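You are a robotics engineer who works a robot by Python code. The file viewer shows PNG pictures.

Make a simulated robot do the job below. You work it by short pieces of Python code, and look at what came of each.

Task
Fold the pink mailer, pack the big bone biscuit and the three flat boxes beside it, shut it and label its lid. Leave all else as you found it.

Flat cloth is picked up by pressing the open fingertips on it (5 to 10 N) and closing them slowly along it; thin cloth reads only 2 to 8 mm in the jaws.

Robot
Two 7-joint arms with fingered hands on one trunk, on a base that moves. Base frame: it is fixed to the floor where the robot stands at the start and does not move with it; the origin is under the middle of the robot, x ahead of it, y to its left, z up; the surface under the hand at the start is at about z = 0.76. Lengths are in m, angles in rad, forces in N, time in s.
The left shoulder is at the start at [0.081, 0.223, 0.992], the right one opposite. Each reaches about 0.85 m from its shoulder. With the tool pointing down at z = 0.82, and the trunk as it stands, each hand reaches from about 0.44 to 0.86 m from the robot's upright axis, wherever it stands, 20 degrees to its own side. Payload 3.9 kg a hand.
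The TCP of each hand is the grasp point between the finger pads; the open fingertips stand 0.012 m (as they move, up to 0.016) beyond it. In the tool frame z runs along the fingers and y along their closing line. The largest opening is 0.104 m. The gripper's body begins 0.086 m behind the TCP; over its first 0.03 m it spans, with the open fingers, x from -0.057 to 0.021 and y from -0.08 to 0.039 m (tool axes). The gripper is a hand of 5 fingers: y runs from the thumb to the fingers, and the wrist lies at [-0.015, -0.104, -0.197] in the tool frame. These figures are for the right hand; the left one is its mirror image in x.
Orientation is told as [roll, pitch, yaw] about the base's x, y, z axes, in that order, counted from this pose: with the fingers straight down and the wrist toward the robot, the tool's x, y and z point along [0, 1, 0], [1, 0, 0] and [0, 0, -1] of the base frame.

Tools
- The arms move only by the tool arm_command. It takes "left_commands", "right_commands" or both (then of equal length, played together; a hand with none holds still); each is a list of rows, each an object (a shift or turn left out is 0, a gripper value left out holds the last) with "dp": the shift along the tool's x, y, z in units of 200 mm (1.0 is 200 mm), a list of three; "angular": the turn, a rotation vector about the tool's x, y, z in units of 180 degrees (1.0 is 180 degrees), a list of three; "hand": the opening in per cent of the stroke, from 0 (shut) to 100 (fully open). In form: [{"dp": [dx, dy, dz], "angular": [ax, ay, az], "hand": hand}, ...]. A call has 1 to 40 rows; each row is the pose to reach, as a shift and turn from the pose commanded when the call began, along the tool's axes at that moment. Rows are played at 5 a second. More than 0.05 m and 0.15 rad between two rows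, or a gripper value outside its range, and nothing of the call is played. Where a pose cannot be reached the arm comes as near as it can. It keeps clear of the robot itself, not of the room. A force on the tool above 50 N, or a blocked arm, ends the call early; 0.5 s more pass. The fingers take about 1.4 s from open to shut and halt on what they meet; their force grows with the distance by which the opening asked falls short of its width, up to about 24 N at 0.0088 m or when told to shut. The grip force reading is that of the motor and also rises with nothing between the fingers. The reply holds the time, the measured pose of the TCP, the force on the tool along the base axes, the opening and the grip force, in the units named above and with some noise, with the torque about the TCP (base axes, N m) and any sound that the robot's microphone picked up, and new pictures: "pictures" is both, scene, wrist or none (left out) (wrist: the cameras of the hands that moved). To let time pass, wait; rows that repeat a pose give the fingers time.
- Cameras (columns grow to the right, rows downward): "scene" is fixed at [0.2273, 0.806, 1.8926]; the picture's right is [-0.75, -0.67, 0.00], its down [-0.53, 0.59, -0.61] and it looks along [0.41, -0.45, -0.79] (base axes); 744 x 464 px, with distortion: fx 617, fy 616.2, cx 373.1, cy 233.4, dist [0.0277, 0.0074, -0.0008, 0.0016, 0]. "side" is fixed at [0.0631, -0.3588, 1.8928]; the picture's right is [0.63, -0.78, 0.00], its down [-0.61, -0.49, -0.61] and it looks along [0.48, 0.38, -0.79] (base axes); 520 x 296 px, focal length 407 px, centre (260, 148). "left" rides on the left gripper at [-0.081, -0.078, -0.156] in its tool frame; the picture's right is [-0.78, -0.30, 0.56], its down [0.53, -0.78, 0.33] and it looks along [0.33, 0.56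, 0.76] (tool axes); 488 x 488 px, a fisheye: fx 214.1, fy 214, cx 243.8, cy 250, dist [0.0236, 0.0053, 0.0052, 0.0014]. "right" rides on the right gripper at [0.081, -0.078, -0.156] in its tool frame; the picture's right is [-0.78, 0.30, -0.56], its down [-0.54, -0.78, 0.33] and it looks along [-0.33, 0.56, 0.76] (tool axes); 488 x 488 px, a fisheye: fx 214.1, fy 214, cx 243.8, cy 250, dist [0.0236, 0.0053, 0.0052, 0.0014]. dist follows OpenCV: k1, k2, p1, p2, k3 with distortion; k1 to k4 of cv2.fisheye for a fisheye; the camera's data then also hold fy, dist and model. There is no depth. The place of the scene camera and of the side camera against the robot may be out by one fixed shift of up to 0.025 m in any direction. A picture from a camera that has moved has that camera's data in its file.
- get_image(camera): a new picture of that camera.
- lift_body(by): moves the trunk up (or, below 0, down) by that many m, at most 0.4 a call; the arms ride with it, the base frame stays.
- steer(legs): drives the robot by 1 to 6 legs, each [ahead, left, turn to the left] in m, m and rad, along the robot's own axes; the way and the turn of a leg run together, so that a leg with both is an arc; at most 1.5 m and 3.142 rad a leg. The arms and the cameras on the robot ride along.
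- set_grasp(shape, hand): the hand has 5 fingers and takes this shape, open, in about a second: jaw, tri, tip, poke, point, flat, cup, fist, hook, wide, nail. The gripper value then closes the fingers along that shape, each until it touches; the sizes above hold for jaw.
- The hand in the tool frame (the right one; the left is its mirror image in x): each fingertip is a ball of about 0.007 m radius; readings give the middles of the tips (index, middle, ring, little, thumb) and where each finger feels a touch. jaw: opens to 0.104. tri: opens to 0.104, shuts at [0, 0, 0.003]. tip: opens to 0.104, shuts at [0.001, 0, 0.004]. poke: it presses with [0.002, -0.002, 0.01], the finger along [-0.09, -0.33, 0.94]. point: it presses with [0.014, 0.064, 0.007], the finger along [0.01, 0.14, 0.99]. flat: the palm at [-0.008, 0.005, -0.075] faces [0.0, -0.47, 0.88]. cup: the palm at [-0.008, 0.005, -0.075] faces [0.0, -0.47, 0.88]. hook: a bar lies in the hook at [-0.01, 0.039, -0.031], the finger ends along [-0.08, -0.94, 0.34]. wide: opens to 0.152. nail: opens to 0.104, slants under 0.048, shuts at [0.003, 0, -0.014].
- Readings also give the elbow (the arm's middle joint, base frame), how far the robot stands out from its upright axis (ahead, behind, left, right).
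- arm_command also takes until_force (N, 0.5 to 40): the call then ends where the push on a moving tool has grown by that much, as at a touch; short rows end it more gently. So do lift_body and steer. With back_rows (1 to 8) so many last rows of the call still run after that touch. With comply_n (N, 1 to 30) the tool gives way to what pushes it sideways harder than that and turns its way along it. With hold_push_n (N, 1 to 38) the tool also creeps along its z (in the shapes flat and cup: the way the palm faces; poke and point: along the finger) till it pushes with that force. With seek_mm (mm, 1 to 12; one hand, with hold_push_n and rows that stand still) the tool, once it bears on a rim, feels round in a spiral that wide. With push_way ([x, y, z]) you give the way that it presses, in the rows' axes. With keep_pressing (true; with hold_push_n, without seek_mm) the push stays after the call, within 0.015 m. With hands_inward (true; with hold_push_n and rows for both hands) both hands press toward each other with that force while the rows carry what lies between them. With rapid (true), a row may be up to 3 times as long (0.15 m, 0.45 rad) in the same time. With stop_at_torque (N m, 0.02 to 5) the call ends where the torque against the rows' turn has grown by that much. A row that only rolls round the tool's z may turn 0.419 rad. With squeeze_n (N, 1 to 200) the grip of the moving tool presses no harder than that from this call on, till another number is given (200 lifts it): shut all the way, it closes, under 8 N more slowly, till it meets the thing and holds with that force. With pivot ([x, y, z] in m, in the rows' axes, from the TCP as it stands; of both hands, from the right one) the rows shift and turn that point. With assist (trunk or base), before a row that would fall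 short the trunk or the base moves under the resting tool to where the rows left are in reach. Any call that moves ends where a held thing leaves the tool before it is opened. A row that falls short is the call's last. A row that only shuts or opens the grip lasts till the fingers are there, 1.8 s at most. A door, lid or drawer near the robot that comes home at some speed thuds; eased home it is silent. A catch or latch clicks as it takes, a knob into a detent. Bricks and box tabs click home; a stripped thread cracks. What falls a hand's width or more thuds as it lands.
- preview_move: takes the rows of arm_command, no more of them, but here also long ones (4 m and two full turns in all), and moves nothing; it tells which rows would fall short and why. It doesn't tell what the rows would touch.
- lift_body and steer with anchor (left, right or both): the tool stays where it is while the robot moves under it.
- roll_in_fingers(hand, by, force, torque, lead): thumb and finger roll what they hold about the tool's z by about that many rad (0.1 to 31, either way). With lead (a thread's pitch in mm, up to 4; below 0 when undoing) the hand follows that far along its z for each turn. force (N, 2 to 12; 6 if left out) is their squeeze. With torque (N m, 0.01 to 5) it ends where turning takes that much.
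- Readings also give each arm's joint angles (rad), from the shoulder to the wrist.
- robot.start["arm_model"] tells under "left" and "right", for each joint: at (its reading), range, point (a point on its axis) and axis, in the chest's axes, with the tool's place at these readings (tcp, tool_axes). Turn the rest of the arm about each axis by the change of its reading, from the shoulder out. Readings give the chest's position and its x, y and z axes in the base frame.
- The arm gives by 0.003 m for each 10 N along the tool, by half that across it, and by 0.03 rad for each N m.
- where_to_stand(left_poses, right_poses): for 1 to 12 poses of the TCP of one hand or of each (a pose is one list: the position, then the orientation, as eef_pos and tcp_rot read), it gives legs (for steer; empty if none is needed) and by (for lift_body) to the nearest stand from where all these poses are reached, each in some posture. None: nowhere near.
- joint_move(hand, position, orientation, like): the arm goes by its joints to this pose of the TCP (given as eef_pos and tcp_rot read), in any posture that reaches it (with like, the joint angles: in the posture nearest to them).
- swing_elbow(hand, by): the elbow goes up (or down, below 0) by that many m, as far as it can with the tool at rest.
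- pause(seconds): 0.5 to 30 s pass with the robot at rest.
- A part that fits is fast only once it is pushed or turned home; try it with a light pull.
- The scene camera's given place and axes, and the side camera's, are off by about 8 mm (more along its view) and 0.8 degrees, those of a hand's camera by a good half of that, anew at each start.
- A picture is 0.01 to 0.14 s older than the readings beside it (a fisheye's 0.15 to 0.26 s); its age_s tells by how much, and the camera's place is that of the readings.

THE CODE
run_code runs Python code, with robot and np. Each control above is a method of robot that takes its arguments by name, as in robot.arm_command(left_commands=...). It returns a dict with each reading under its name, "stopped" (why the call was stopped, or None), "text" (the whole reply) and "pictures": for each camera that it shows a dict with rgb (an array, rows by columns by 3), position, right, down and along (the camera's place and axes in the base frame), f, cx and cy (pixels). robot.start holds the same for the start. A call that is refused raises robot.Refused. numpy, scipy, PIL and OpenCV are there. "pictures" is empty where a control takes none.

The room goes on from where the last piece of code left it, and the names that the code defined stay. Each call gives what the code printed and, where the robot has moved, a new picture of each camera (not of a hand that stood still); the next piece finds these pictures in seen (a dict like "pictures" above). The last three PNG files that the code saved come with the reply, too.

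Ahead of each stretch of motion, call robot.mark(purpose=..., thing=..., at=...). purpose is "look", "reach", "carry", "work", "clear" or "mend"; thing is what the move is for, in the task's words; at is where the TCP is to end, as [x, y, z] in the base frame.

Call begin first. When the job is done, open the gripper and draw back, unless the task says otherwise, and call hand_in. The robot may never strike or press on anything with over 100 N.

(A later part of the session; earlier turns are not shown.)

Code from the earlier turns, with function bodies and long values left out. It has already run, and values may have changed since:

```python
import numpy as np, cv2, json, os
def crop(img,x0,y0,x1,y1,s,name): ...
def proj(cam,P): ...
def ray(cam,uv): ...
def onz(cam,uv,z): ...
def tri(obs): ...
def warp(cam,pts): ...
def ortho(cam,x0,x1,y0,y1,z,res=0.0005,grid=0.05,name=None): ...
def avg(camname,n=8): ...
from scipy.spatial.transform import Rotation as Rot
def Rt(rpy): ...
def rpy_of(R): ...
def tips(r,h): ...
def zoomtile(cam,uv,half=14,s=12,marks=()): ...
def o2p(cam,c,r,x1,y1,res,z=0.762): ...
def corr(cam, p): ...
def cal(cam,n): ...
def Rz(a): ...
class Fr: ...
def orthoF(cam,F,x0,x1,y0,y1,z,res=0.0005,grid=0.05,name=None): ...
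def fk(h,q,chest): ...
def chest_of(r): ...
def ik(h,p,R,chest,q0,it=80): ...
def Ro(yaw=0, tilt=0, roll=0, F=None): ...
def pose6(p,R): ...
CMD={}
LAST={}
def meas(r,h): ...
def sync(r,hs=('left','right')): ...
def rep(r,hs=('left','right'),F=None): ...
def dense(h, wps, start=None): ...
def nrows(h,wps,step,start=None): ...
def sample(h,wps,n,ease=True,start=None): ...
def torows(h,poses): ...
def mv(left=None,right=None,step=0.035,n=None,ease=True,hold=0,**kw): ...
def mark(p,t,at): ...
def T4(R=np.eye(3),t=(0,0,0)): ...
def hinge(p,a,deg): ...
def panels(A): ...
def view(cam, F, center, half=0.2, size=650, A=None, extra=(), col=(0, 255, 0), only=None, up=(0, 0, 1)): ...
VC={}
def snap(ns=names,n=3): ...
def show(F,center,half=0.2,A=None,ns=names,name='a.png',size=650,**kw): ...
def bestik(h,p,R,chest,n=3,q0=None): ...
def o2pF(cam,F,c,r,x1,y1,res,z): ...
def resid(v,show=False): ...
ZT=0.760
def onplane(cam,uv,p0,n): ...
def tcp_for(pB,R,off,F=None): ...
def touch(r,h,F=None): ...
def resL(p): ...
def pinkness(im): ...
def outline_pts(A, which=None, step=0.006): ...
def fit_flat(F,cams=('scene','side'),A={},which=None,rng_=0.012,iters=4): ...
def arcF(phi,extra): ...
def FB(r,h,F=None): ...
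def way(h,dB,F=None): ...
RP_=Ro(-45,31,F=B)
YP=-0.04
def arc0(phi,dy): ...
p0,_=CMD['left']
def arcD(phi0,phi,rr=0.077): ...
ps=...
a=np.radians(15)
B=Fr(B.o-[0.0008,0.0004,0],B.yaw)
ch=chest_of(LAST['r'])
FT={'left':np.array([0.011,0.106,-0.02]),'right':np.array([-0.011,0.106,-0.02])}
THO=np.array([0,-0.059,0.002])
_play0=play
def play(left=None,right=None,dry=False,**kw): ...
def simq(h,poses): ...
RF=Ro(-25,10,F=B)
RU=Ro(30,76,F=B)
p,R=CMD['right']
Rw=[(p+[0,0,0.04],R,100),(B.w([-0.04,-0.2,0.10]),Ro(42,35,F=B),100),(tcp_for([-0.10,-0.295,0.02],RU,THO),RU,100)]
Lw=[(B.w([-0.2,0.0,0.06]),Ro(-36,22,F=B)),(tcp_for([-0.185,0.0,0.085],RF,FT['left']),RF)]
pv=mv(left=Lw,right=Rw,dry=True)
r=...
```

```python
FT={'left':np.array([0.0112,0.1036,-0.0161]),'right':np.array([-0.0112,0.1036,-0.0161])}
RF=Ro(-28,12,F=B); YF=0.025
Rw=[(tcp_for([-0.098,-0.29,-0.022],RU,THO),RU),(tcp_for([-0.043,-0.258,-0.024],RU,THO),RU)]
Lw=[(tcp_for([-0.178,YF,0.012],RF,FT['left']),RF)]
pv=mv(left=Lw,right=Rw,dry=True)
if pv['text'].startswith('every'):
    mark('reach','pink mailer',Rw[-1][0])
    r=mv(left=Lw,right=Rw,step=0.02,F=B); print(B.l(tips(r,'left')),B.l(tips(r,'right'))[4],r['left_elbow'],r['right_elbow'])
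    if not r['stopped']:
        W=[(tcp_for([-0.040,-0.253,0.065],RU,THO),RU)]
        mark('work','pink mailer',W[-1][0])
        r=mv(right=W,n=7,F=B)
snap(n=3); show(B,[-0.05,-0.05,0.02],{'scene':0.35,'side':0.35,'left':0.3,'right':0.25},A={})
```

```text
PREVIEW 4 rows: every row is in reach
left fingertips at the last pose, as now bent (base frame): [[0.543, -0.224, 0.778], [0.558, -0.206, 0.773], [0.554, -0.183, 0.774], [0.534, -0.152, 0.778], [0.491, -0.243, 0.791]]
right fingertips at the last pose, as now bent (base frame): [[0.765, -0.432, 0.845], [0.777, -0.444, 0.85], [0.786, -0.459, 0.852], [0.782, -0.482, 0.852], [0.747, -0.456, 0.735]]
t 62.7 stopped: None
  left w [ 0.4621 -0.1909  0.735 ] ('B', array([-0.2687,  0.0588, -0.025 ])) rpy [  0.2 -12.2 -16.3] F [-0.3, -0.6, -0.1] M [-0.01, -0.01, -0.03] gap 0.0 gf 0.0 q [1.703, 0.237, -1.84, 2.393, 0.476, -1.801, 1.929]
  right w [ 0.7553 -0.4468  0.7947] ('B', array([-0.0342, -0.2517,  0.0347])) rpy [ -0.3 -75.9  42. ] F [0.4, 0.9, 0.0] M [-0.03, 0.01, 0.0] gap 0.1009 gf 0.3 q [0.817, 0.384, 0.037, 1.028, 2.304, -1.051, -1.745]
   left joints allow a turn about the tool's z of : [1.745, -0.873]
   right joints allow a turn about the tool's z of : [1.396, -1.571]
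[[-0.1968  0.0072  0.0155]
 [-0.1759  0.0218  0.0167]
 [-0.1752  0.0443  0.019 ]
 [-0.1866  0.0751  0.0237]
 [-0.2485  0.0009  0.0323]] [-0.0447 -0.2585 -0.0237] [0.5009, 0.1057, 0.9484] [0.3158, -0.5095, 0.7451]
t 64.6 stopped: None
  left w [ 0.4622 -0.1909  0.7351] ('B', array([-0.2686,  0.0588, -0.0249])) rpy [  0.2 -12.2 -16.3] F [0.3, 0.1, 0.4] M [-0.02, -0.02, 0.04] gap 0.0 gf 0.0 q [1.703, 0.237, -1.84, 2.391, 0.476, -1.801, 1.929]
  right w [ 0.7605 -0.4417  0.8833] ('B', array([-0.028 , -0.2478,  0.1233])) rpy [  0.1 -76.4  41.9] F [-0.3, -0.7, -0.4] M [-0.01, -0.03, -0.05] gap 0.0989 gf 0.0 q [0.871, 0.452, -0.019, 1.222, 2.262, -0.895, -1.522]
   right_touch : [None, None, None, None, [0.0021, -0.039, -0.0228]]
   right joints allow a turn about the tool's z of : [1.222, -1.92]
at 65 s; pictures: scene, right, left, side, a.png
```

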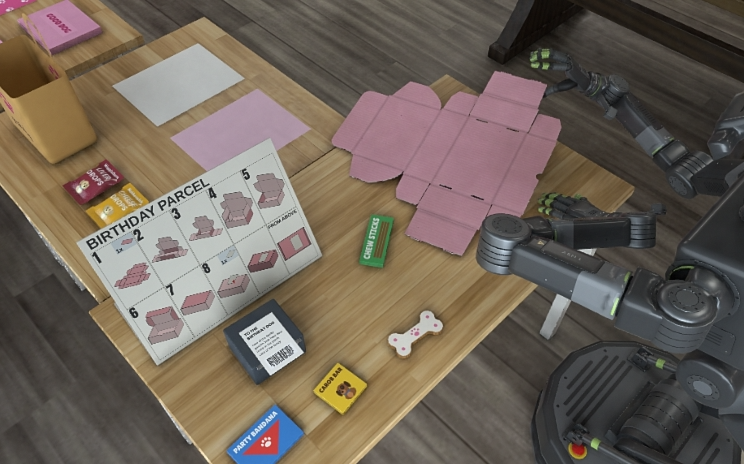

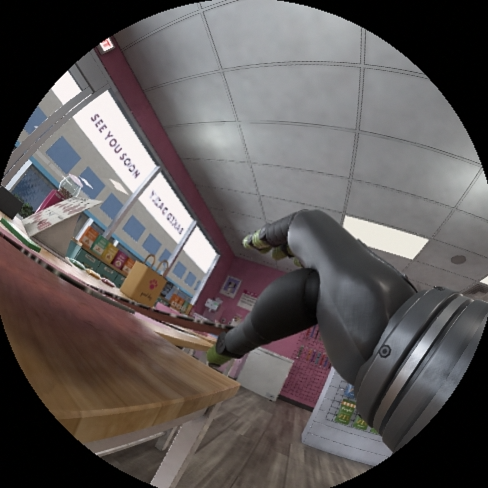

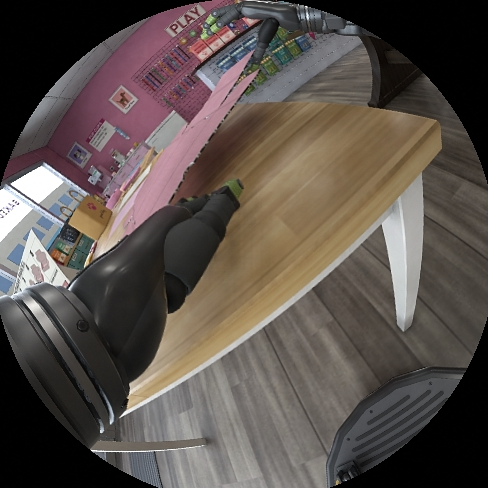

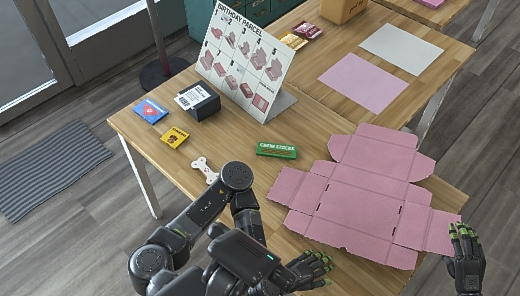

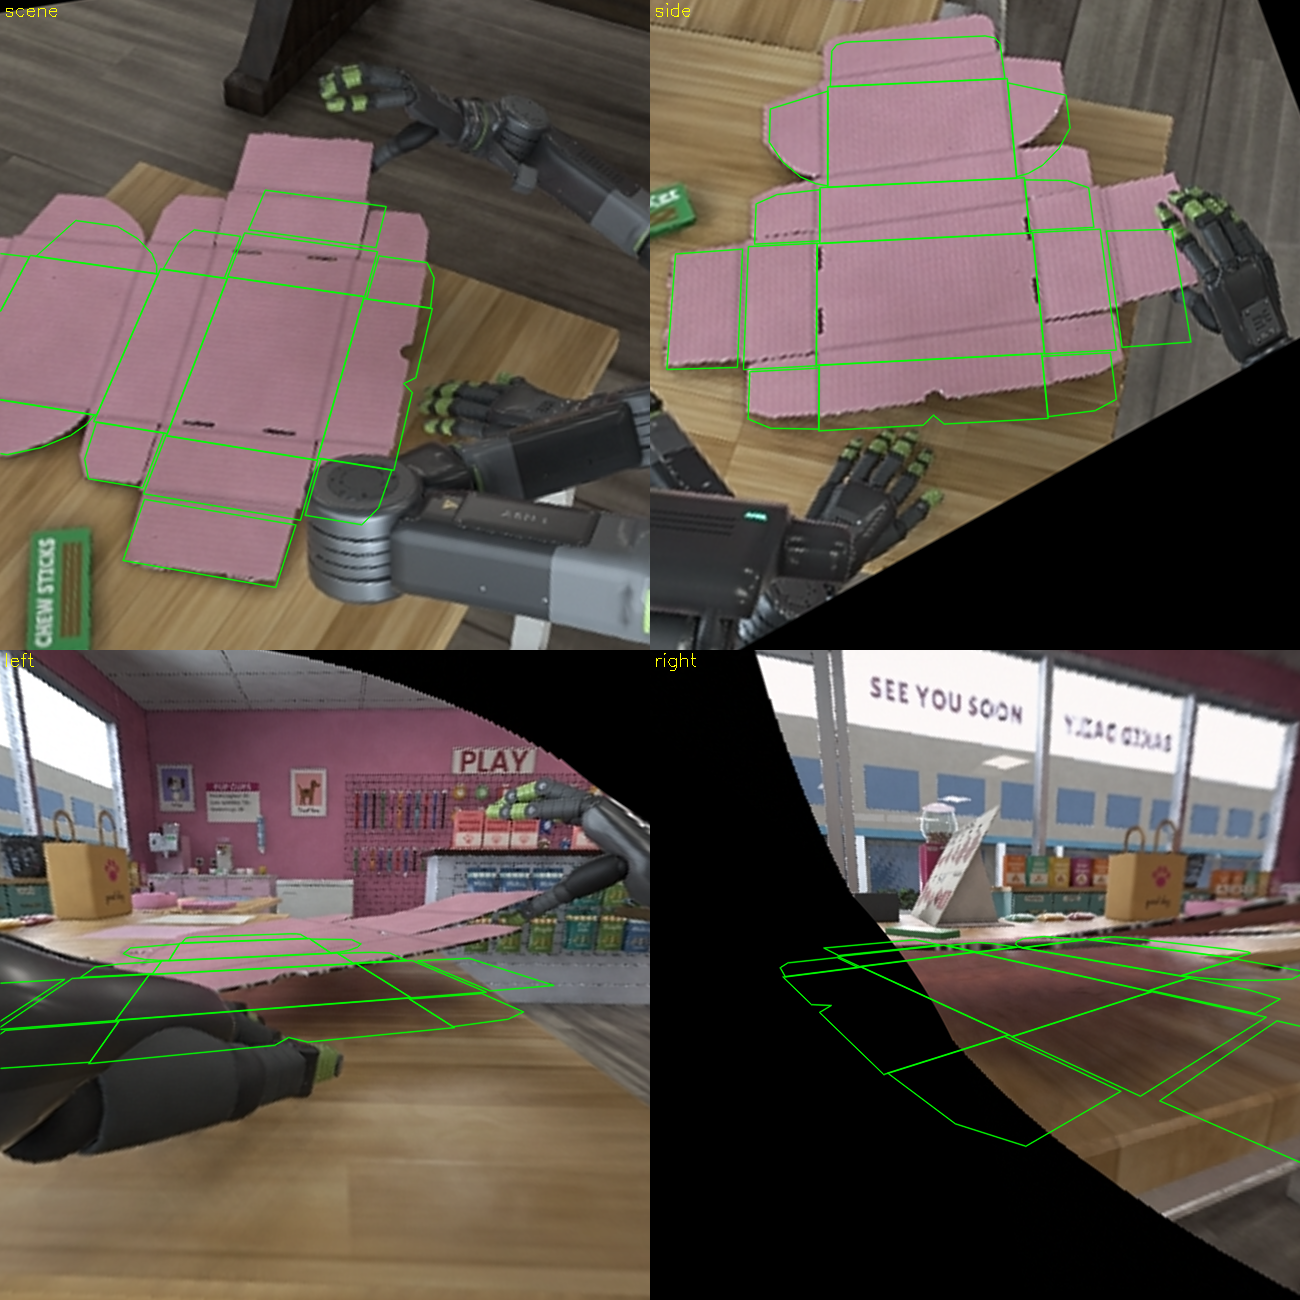

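```python
def T3(F=None,**obs):
    o=[(VC[k],(v[0]-(650 if k in('side','right') else 0),v[1]-(650 if k in('left','right') else 0))) for k,v in obs.items()]
    p,e=tri(o); print((F or B).l(p).round(4),e); return (F or B).l(p)
T3(scene=(401,352),side=(934,391)); T3(scene=(427,229),side=(1115,366)); T3(scene=(374,143),side=(1190,285))
r=LAST['r']; print(r['left_fingertips'])
FT['left']=np.array(r['left_fingertips'][1]); FT['right']=FT['left']*[-1,1,1]; FLAT=np.array(r['left_fingertips'])
```

```text
[-0.14   -0.0025  0.045 ] [array([-0.5, -0.5]), array([-0.2,  0.7])]
[-0.1338 -0.1866  0.0603] [array([-2.7, -2.4]), array([-1. ,  3.9])]
[-0.0613 -0.2691  0.1021] [array([1. , 0.9]), array([ 0.4, -1.5])]
[[-0.0115, 0.0943, -0.0211], [0.0112, 0.1058, -0.0197], [0.0314, 0.0966, -0.024], [0.0558, 0.0761, -0.0357], [-0.0414, 0.0562, -0.0466]]
at 65 s; pictures: none, as the robot has not moved
```

```python
W=[(tcp_for([-0.122,YF+0.003,0.011],RF,FT['left']),RF)]
mark('reach','pink mailer front wall',W[-1][0])
r=mv(left=W,n=4,quiet=True); print(r['stopped'],B.l(tips(r,'left')),touch(r,'left'))
HOLD=np.array([0.02,-0.03,0]); Rh=Ro(52,0,F=B)
Rw=[(tcp_for([-0.043,-0.258,-0.012],RU,THO),RU),(tcp_for([-0.095,-0.30,-0.012],RU,THO),RU),(B.w([-0.085,-0.28,0.125]),Ro(36,55,F=B),100),(B.w([-0.02,-0.13,0.10]),Ro(46,18,F=B),30),(B.w(HOLD+[0,0,0.05]),Rh,30)]
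pv=mv(right=Rw,dry=True)
if pv['text'].startswith('every') and not r['stopped']:
    mark('reach','pink mailer',Rw[-1][0])
    r=mv(right=Rw,F=B); print(r['right_elbow'],touch(r,'left'))
snap(n=3); show(B,[-0.05,0,0.02],{'scene':0.35,'side':0.35,'left':0.2,'right':0.25},A={})
```

```text
None [[-0.1431  0.0142  0.0122]
 [-0.1218  0.0284  0.0122]
 [-0.121   0.0509  0.0145]
 [-0.1293  0.083   0.0218]
 [-0.1943  0.0075  0.0285]] None
PREVIEW 19 rows: every row is in reach
right fingertips at the last pose, as now bent (base frame): [[0.781, -0.168, 0.806], [0.799, -0.171, 0.806], [0.815, -0.178, 0.81], [0.827, -0.187, 0.829], [0.736, -0.274, 0.808]]
t 70.3 stopped: None
  left w [ 0.513  -0.1729  0.7309] ('B', array([-0.2152,  0.066 , -0.0291])) rpy [ -0.2 -11.9 -16.2] F [0.5, 0.2, -0.3] M [0.03, 0.04, -0.03] gap 0.0 gf 0.2 q [1.738, 0.387, -1.843, 2.318, 0.466, -1.597, 1.819]
  right w [ 0.7651 -0.2168  0.8095] ('B', array([ 0.0226, -0.0286,  0.0495])) rpy [-0.2 -0.1 63.9] F [-0.8, -0.1, 0.1] M [0.03, -0.01, 0.01] gap 0.0301 gf 0.0 q [1.628, 0.194, -1.0, 0.885, 1.438, -1.304, -0.627]
   right joints allow a turn about the tool's z of : [2.443, -0.349]
[0.4609, -0.4411, 0.939] None
at 70 s; pictures: scene, right, left, side, a.png
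```

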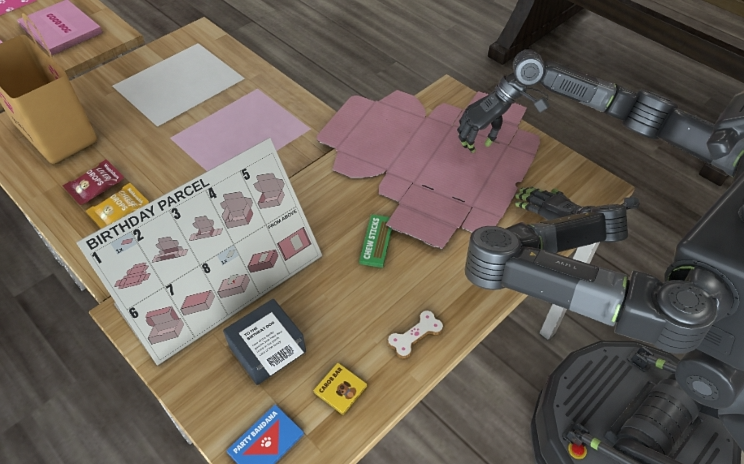

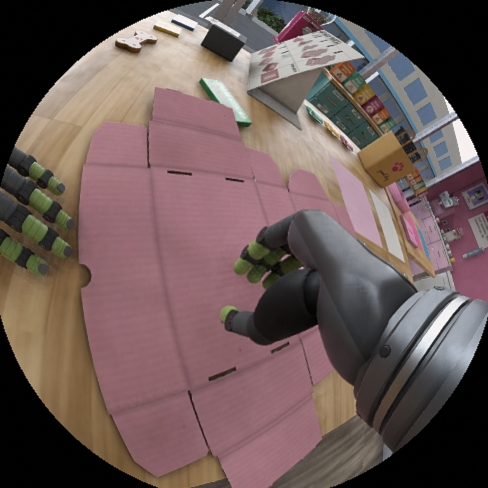

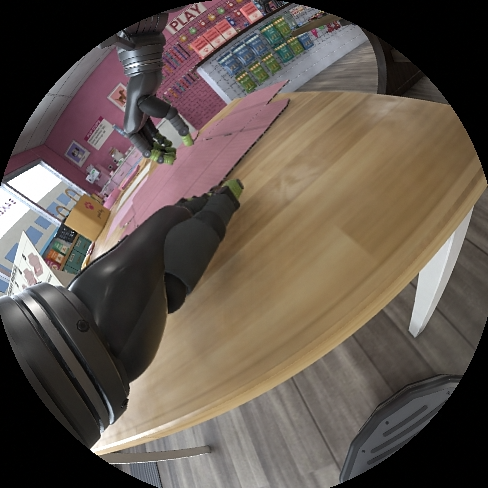

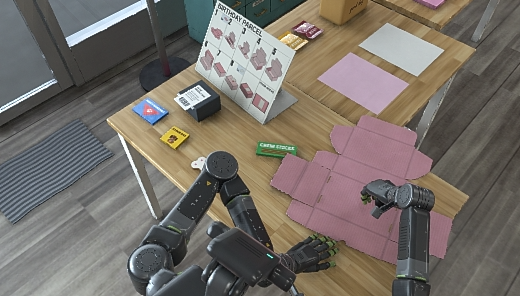

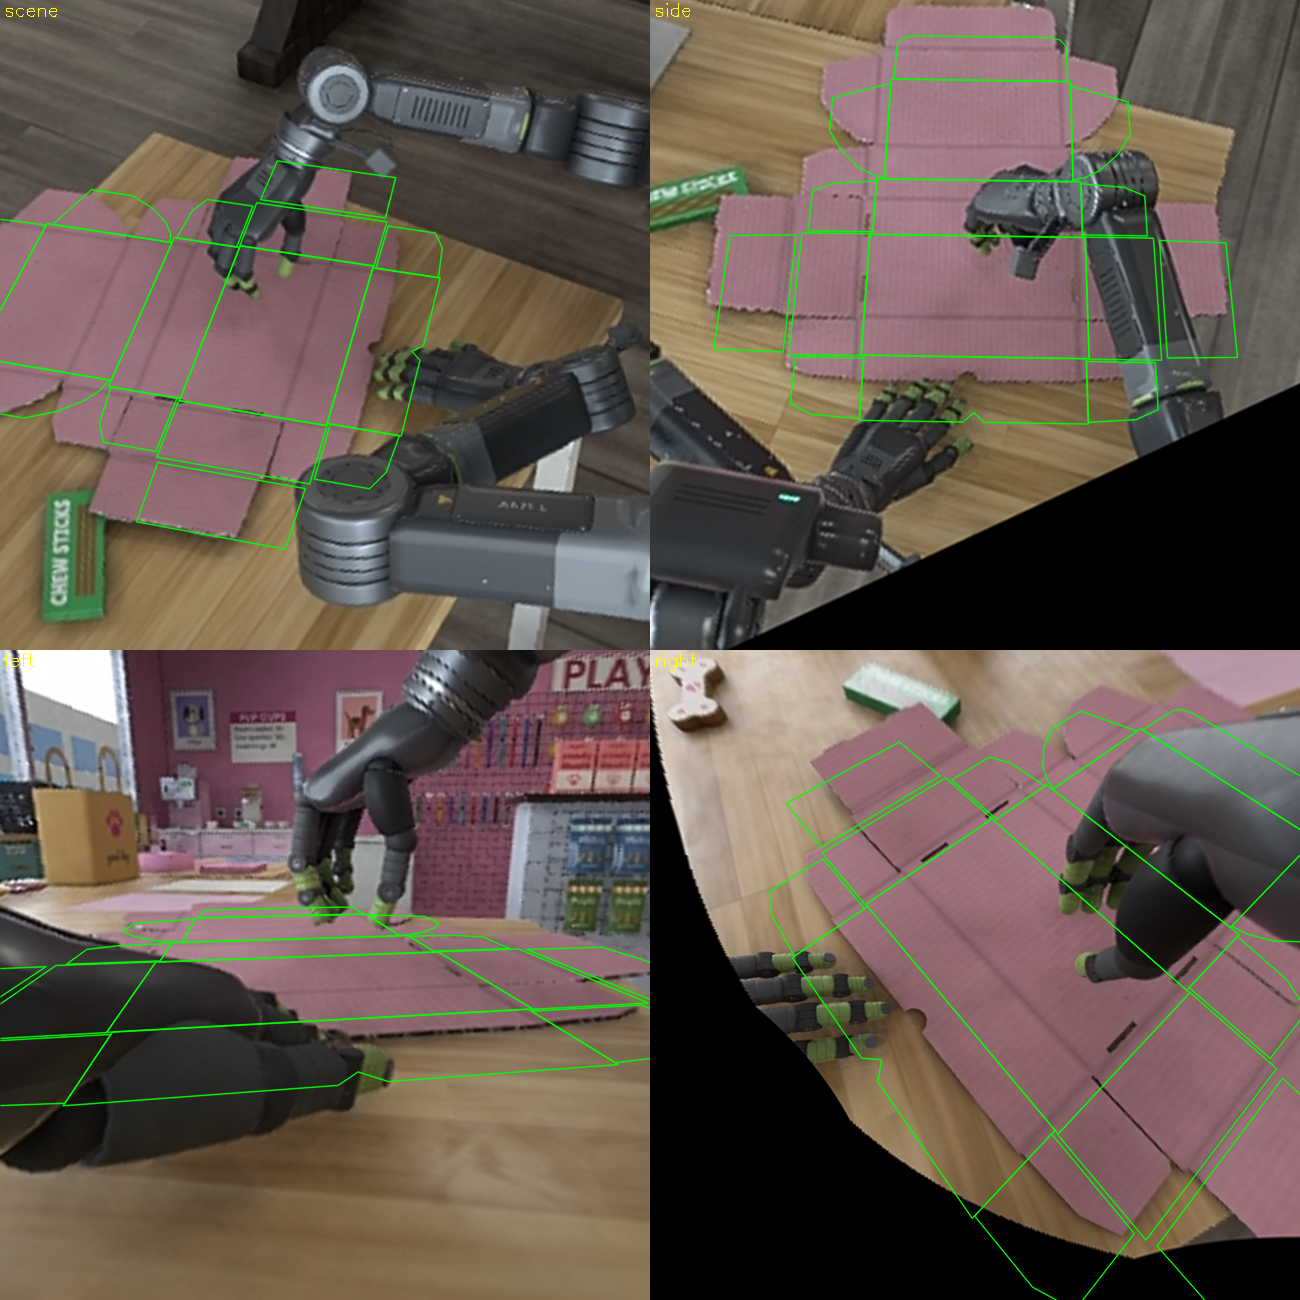

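```python
snap(n=6); show(B,[0.1,0.08,0.01],{'scene':0.3,'side':0.3,'left':0.2,'right':0.2})
show(B,[0.12,0.22,0.01],{'scene':0.15,'side':0.15,'left':0.15,'right':0.12},name='b.png')
```

```text
at 70 s; pictures: a.png, b.png
```

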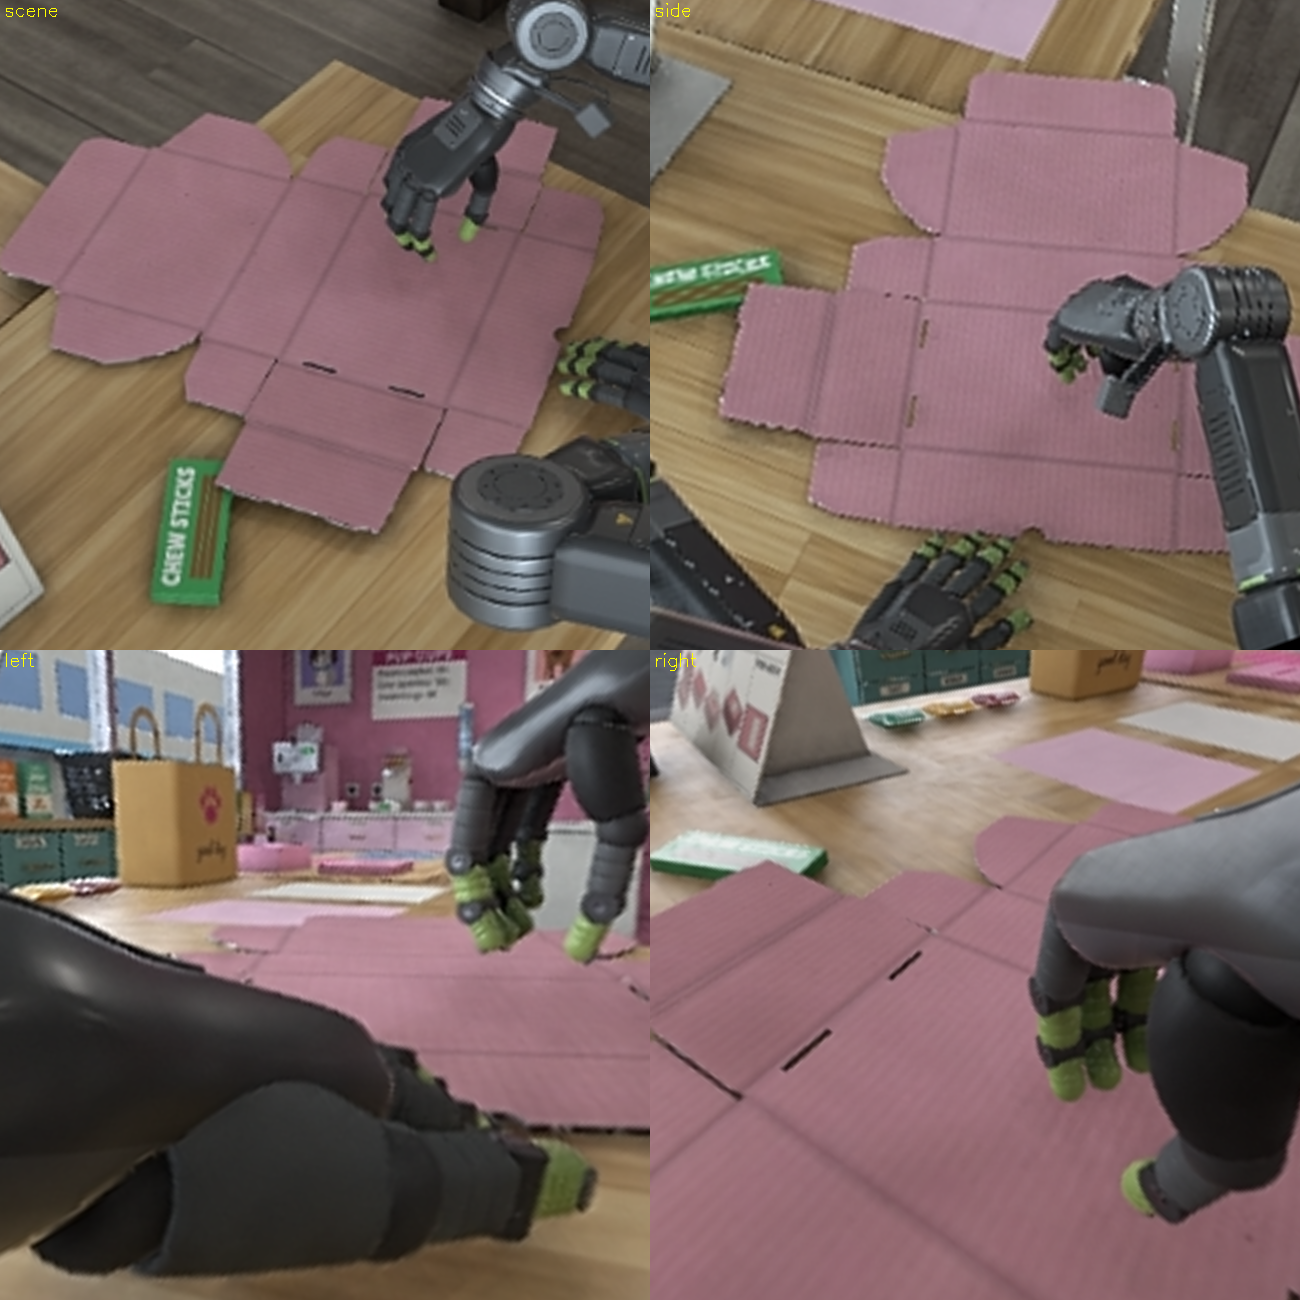

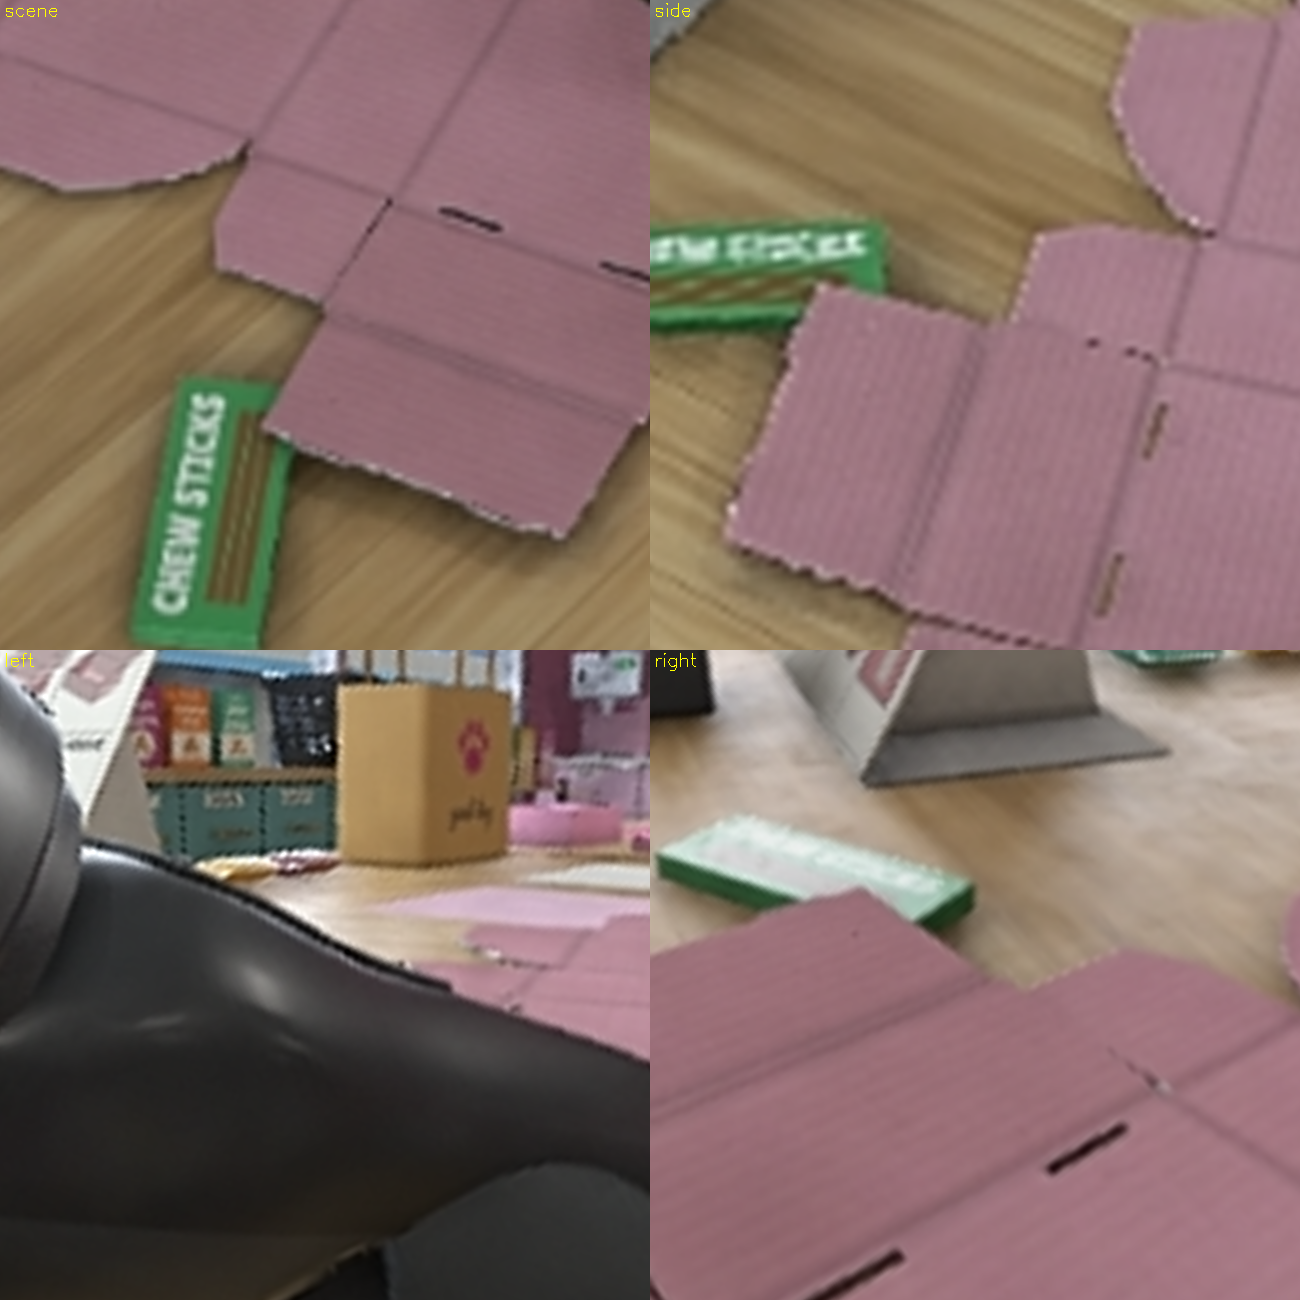

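```python
T3(scene=(262,429),side=(818,283),right=(862,887)); T3(scene=(563,539),side=(724,543)); T3(scene=(391,201),side=(1165,365),right=(1168,1091)); T3(scene=(217,266),side=(1036,236)); T3(scene=(249,141),side=(1218,233))
Bn=fit_flat(Fr(B.w([0.045,0.008,0]),B.yaw),rng_=0.015,iters=6); print(B.l(Bn.o))
fit_flat(Bn,('right',))
show(Bn,[0.05,0,0.0],{'scene':0.35,'side':0.35,'left':0.3,'right':0.3},A={})
```

```text
[0.1172 0.2938 0.019 ] [array([-2.2, -0.8]), array([1.9, 0.1]), array([-3.3,  0.6])]
[-0.0284  0.2913  0.0169] [array([0.4, 0.5]), array([ 0.3, -0.5])]
[0.1271 0.1311 0.0042] [array([-0. , -0.9]), array([ 0.2, -2. ]), array([-2.5,  2.9])]
[0.1817 0.2071 0.0068] [array([1.1, 1.5]), array([ 0.9, -1.7])]
[0.2064 0.1253 0.005 ] [array([-1. , -1.4]), array([-0.8,  1.5])]
fit ('scene', 'side') 455 [ 0.7832 -0.1733  0.76  ] 12.22 bias -0.0005 rms 0.0018
[0.0492 0.0102 0.    ]
fit ('right',) 178 [ 0.7835 -0.1726  0.76  ] 12.1 bias 0.0022 rms 0.0016
at 70 s; pictures: a.png
```

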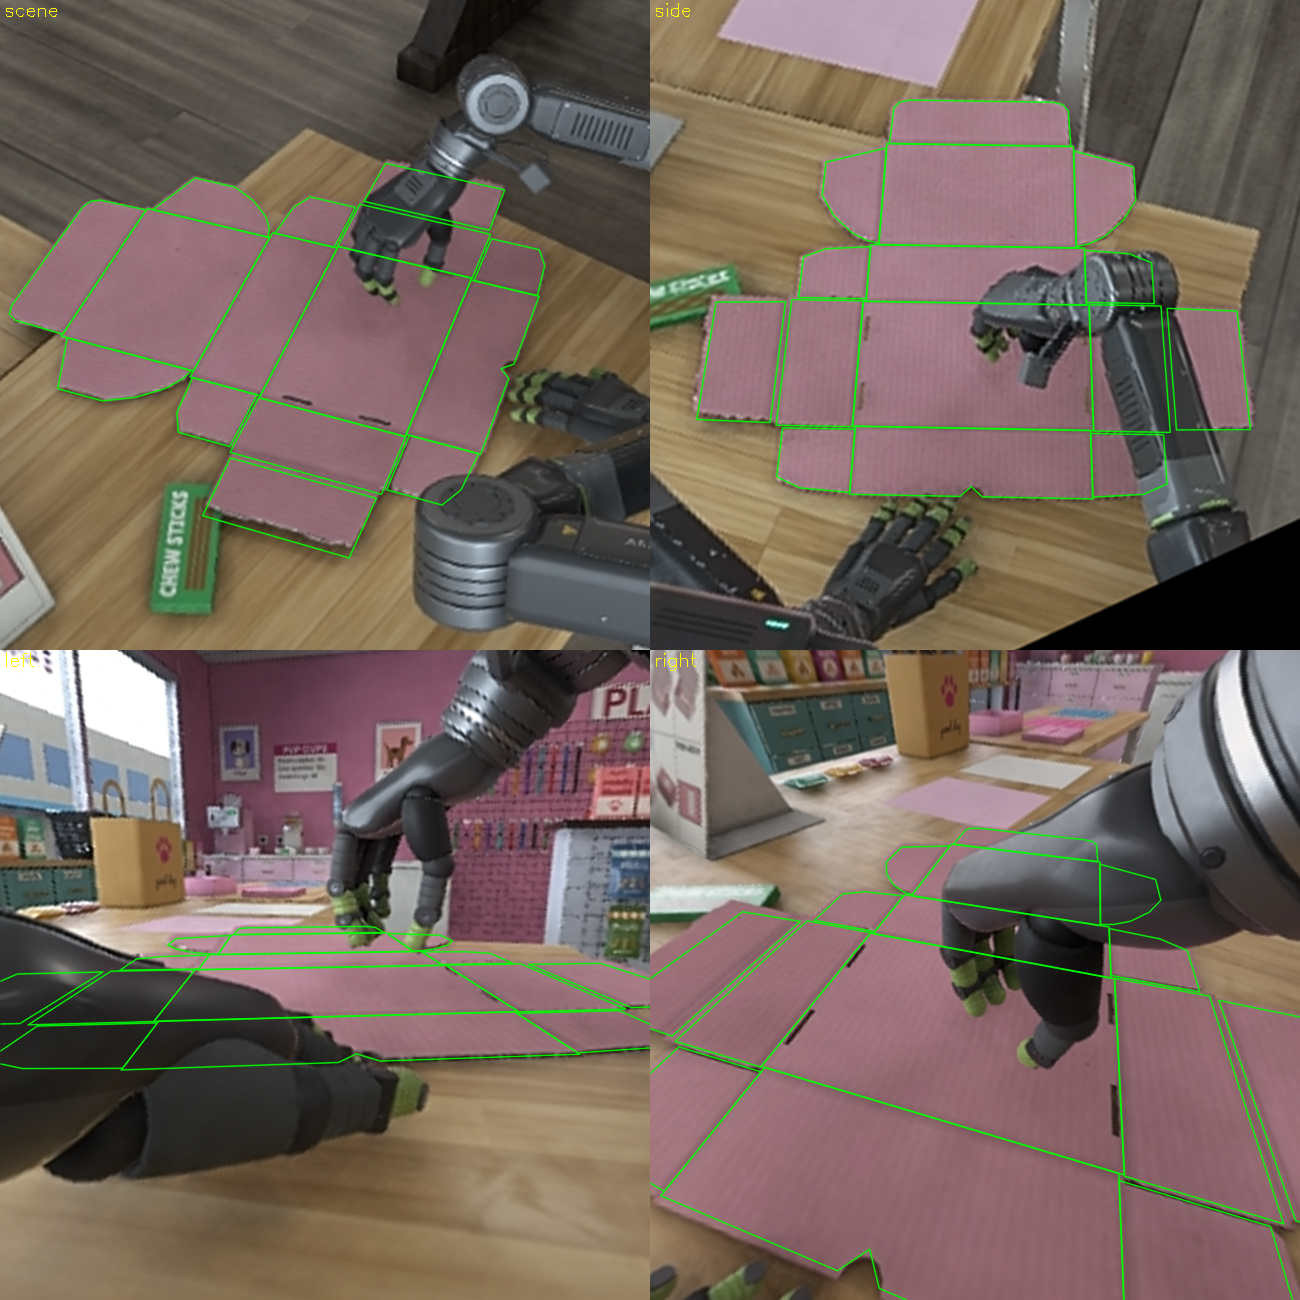

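```python
B=Fr(Bn.o-[0.0005,0,0],Bn.yaw)
ch=chest_of(LAST['r']); rx,ry,rh=LAST['r']['robot x, y, heading']; print(rx,ry,rh)
B2=Fr([0.546,-0.17,ZT],np.radians(-4.4))
def chest_at(dx,dy=0,dz=0): return (ch[0]+Rz(rh)@[dx,dy,0]+[0,0,dz],ch[1])
def mgn(h,p,R,c):
    b=bestik(h,p,R,c,2); return '%.2f/%.2f'%(b[2],b[3][3][2]) if b[0]<2e-3 else 'X%d'%(b[0]*1000)
for dx in (-0.08,-0.13,-0.18):
  for yw in (-20,-35,-50):
    o=[]
    for p,t in (([-0.175,0.03,-0.02],20),([-0.135,0.03,-0.015],20),([-0.085,0.03,0.06],5),([-0.04,0.03,0.05],-8)):
        R=Ro(yw,t,F=B2); o.append(mgn('left',tcp_for(p,R,FT['left'],B2),R,chest_at(dx)))
    print(dx,yw,o)
  print('  hold',[mgn('right',B2.w([0.01,-0.03,0]),Ro(y,0,F=B2),chest_at(dx)) for y in (45,60,75)])
  print('  back',[mgn('left',tcp_for([0.16,0.09,0.012],Ro(y,12,F=B2),FT['left'],B2),Ro(y,12,F=B2),chest_at(dx)) for y in (-60,-75,-90)])
print('grab',[mgn('right',B.w([0.0,-0.03,0]),Ro(y,0,F=B),ch) for y in (35,45,55,65)])
```

```text
0.0772 -0.1401 -0.077
-0.08 -20 ['X107', 'X82', 'X74', '0.16/1.02']
-0.08 -35 ['X148', 'X98', 'X63', '0.19/0.97']
-0.08 -50 ['X86', 'X23', '0.01/0.90', '0.28/0.94']
  hold ['0.73/0.89', '0.82/0.88', '0.79/0.89']
  back ['0.94/0.86', '0.69/0.88', 'X15']
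-0.13 -20 ['X64', 'X21', '0.03/0.97', '0.33/1.00']
-0.13 -35 ['X71', 'X10', '0.07/0.91', '0.36/0.96']
-0.13 -50 ['0.01/0.85', '0.10/0.85', '0.19/0.89', '0.47/0.94']
  hold ['0.82/0.89', '0.83/0.89', '0.78/0.90']
  back ['0.89/0.87', '0.13/0.94', 'X64']
-0.18 -20 ['0.00/0.76', '0.08/0.77', '0.19/0.94', '0.51/0.98']
-0.18 -35 ['0.02/0.81', '0.12/0.81', '0.24/0.90', '0.55/0.95']
-0.18 -50 ['0.14/0.84', '0.25/0.84', '0.37/0.89', '0.67/0.94']
  hold ['0.75/0.90', '0.72/0.90', '0.66/0.91']
  back ['0.49/0.90', 'X51', 'X116']
grab ['0.55/0.92', '0.50/0.93', '0.42/0.94', 'X9']
at 70 s; pictures: none, as the robot has not moved
```

```python
RFw=Ro(-48,18,F=B2)
r=robot.set_grasp(shape='wide',hand='right'); LAST['r']=r; print(r['right_fingertips'],r['right_finger_gap'])
HOLD=np.array([0.0,-0.025,0]); Rh=Ro(52,0,F=B)
pl=B2.w([-0.18,0.03,0.055])+Rz(rh)@[0.18,0,0]
Lw=[(pl-RFw@FT['left'],RFw)]; Rw=[(B.w(HOLD+[0,0,0.012]),Rh)]
pv=mv(left=Lw,right=Rw,dry=True)
if pv['text'].startswith('every'):
    mark('reach','pink mailer',B.w(HOLD))
    r=mv(left=Lw,right=Rw,F=B); print(r['right_fingertips'],B.l(tips(r,'right')),r['left_elbow'])
```

```text
[[0.0067, 0.0804, -0.0129], [-0.0113, 0.0787, -0.0107], [-0.0284, 0.0806, -0.0149], [-0.0462, 0.0743, -0.0327], [-0.0016, -0.0832, -0.0133]] 0.148
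PREVIEW 7 rows: left hand would fall short: row 4, 5, 6, 7 (row 4: joint 4 at its end (1 is at the shoulder); short by 0.007 m and 0.035 rad; the last pose is in reach with the trunk moved by 0.05 m; with assist the robot looks for a place from which the rows are in reach)
left fingertips at the last pose, as now bent (base frame): [[0.523, -0.143, 0.814], [0.548, -0.138, 0.816], [0.558, -0.118, 0.817], [0.562, -0.085, 0.822], [0.472, -0.126, 0.826]]
right fingertips at the last pose, as now bent (base frame): [[0.816, -0.124, 0.785], [0.83, -0.134, 0.782], [0.846, -0.14, 0.787], [0.861, -0.154, 0.805], [0.751, -0.276, 0.785]]
at 71 s; pictures: scene, right, side
```

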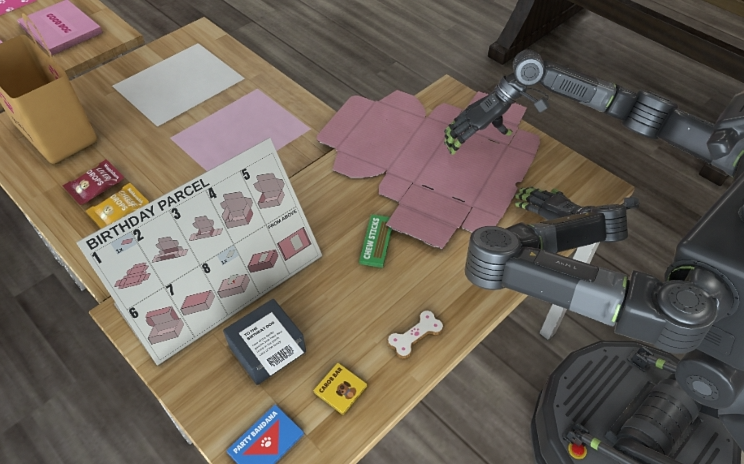

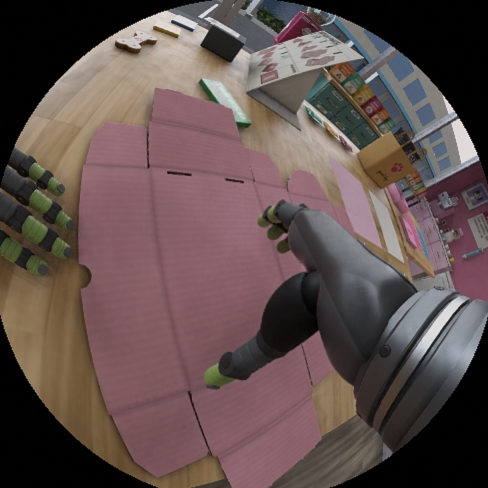

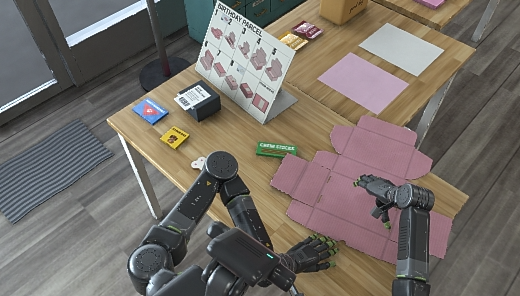

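```python
Rh=Ro(52,0.6,F=B)
RFw=Ro(-40,12,F=B2)
Lw=[(np.array([0.615,-0.15,0.80])-RFw@FT['left'],RFw)]; Rw=[(B.w(HOLD+[0,0,0.006]),Rh)]
pv=mv(left=Lw,right=Rw,dry=True)
if pv['text'].startswith('every'):
    mark('reach','pink mailer',B.w(HOLD))
    r=mv(left=Lw,right=Rw,quiet=True); print(r['right_fingertips'],B.l(tips(r,'right')),r['left_elbow'])
    r=mv(right=[(B.w(HOLD+[0,0,-0.008]),Rh)],n=4,ease=False,until_force=5,F=B); print(B.l(tips(r,'right')),touch(r,'right'))
```

```text
PREVIEW 5 rows: every row is in reach
left fingertips at the last pose, as now bent (base frame): [[0.591, -0.156, 0.8], [0.614, -0.148, 0.801], [0.622, -0.127, 0.803], [0.622, -0.094, 0.81], [0.539, -0.147, 0.817]]
right fingertips at the last pose, as now bent (base frame): [[0.816, -0.124, 0.78], [0.83, -0.134, 0.777], [0.846, -0.14, 0.782], [0.86, -0.154, 0.8], [0.751, -0.276, 0.778]]
[[0.006, 0.0827, -0.0152], [-0.011, 0.0828, -0.014], [-0.0276, 0.0826, -0.0169], [-0.0451, 0.076, -0.0362], [0.0002, -0.0835, -0.0149]] [[ 0.0445  0.0414  0.0222]
 [ 0.058   0.031   0.021 ]
 [ 0.071   0.0207  0.0238]
 [ 0.0807  0.0045  0.043 ]
 [-0.0528 -0.0935  0.0201]] [0.4047, 0.3121, 1.013]
t 74.5 stopped: None
  left w [ 0.5333 -0.0878  0.7595] ('B', array([-0.2257,  0.1364, -0.0005])) rpy [ -0.1 -11.9 -44.1] F [-0.6, 0.4, 0.2] M [-0.01, -0.02, 0.02] gap 0.0 gf 0.1 q [1.962, 0.941, -1.976, 2.375, 0.611, -0.787, 1.176]
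  right w [ 0.7876 -0.1968  0.7544] ('B', array([-0.0002, -0.024 , -0.0056])) rpy [-0.3 -0.6 63.9] F [-1.2, -0.4, 5.7] M [0.15, -0.09, -0.02] gap 0.1522 gf 0.1 q [1.59, 0.063, -0.991, 0.632, 1.424, -1.203, -0.789]
   right_touch : [None, [-0.0089, 0.088, -0.0067], None, None, [-0.0008, -0.0843, -0.0087]]
   right joints allow a turn about the tool's z of : [2.094, -0.175]
[[ 0.0462  0.0446  0.0104]
 [ 0.0593  0.035   0.0089]
 [ 0.0725  0.0236  0.0123]
 [ 0.0819  0.0075  0.0316]
 [-0.0525 -0.0894  0.0098]] [None, [0.0613, 0.0395, 0.002], None, None, [-0.0519, -0.0906, 0.0023]]
at 75 s; pictures: scene, right, left, side
```

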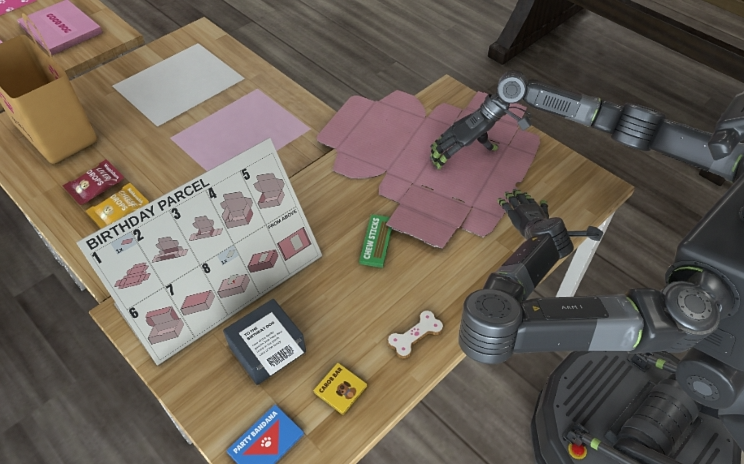

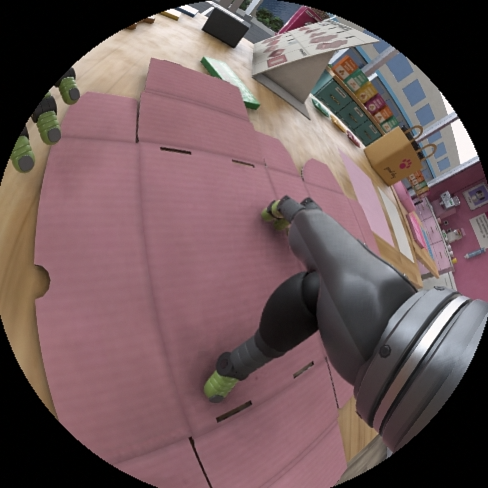

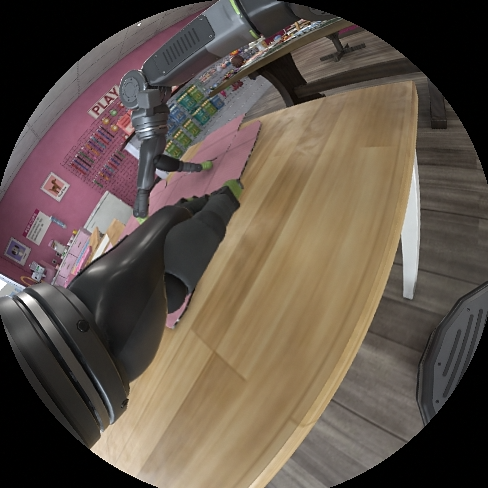

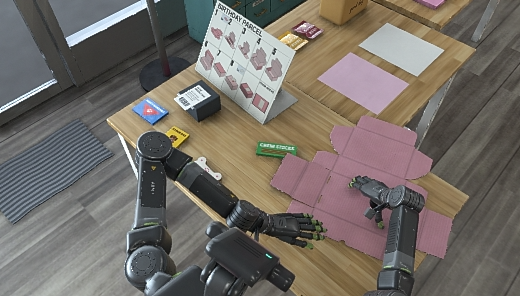

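```python
def drag(h,F0,F1,n,force,keep=True):
    p,R=CMD[h]; pl=F0.l(p); Rl=F0.R.T@R; ps=[]
    for u in list((1-np.cos(np.linspace(0,np.pi,n+1)[1:]))/2):
        F=Fr(F0.o+(F1.o-F0.o)*u,F0.yaw+(F1.yaw-F0.yaw)*u); ps.append((F.w(pl),F.R@Rl))
    return play(**{h:ps},hold_push_n=force,keep_pressing=keep,F=F1)
Bm=Fr(B.o+[-0.06,-0.01,0],B.yaw-np.radians(7))
mark('carry','pink mailer',B2.w(HOLD))
r=drag('right',B,Bm,7,6); print(touch(r,'right',Bm))
snap(n=3); Bn=fit_flat(Bm,rng_=0.02,iters=6); show(Bn,[0.05,0,0.0],0.35,A={},ns=['scene','side'])
```

```text
t 76.5 stopped: None
  left w [ 0.5337 -0.0877  0.759 ] ('B', array([-0.1795,  0.1124, -0.001 ])) rpy [ -0.2 -11.9 -44.1] F [0.1, -0.3, -0.3] M [-0.01, 0.02, 0.01] gap 0.0 gf 0.0 q [1.962, 0.941, -1.976, 2.374, 0.611, -0.785, 1.175]
  right w [ 0.7255 -0.2071  0.7551] ('B', array([ 0.0006, -0.0239, -0.0049])) rpy [-0.3 -1.  57.1] F [3.6, 0.5, 7.1] M [0.02, 0.01, 0.03] gap 0.1522 gf 0.0 q [1.449, 0.316, -1.023, 1.236, 1.283, -1.192, -0.333]
   right_still pressing with : 6
   right_touch : [None, [-0.0086, 0.0873, -0.0068], None, None, [-0.0001, -0.0842, -0.0089]]
   right joints allow a turn about the tool's z of : [2.618, -0.873]
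[None, [0.0611, 0.0394, 0.0034], None, None, [-0.0514, -0.0903, 0.0026]]
fit ('scene', 'side') 28 [ 0.7312 -0.1958  0.76  ] 7.54 bias 0.0005 rms 0.0031
at 76 s; pictures: scene, right, side, a.png
```

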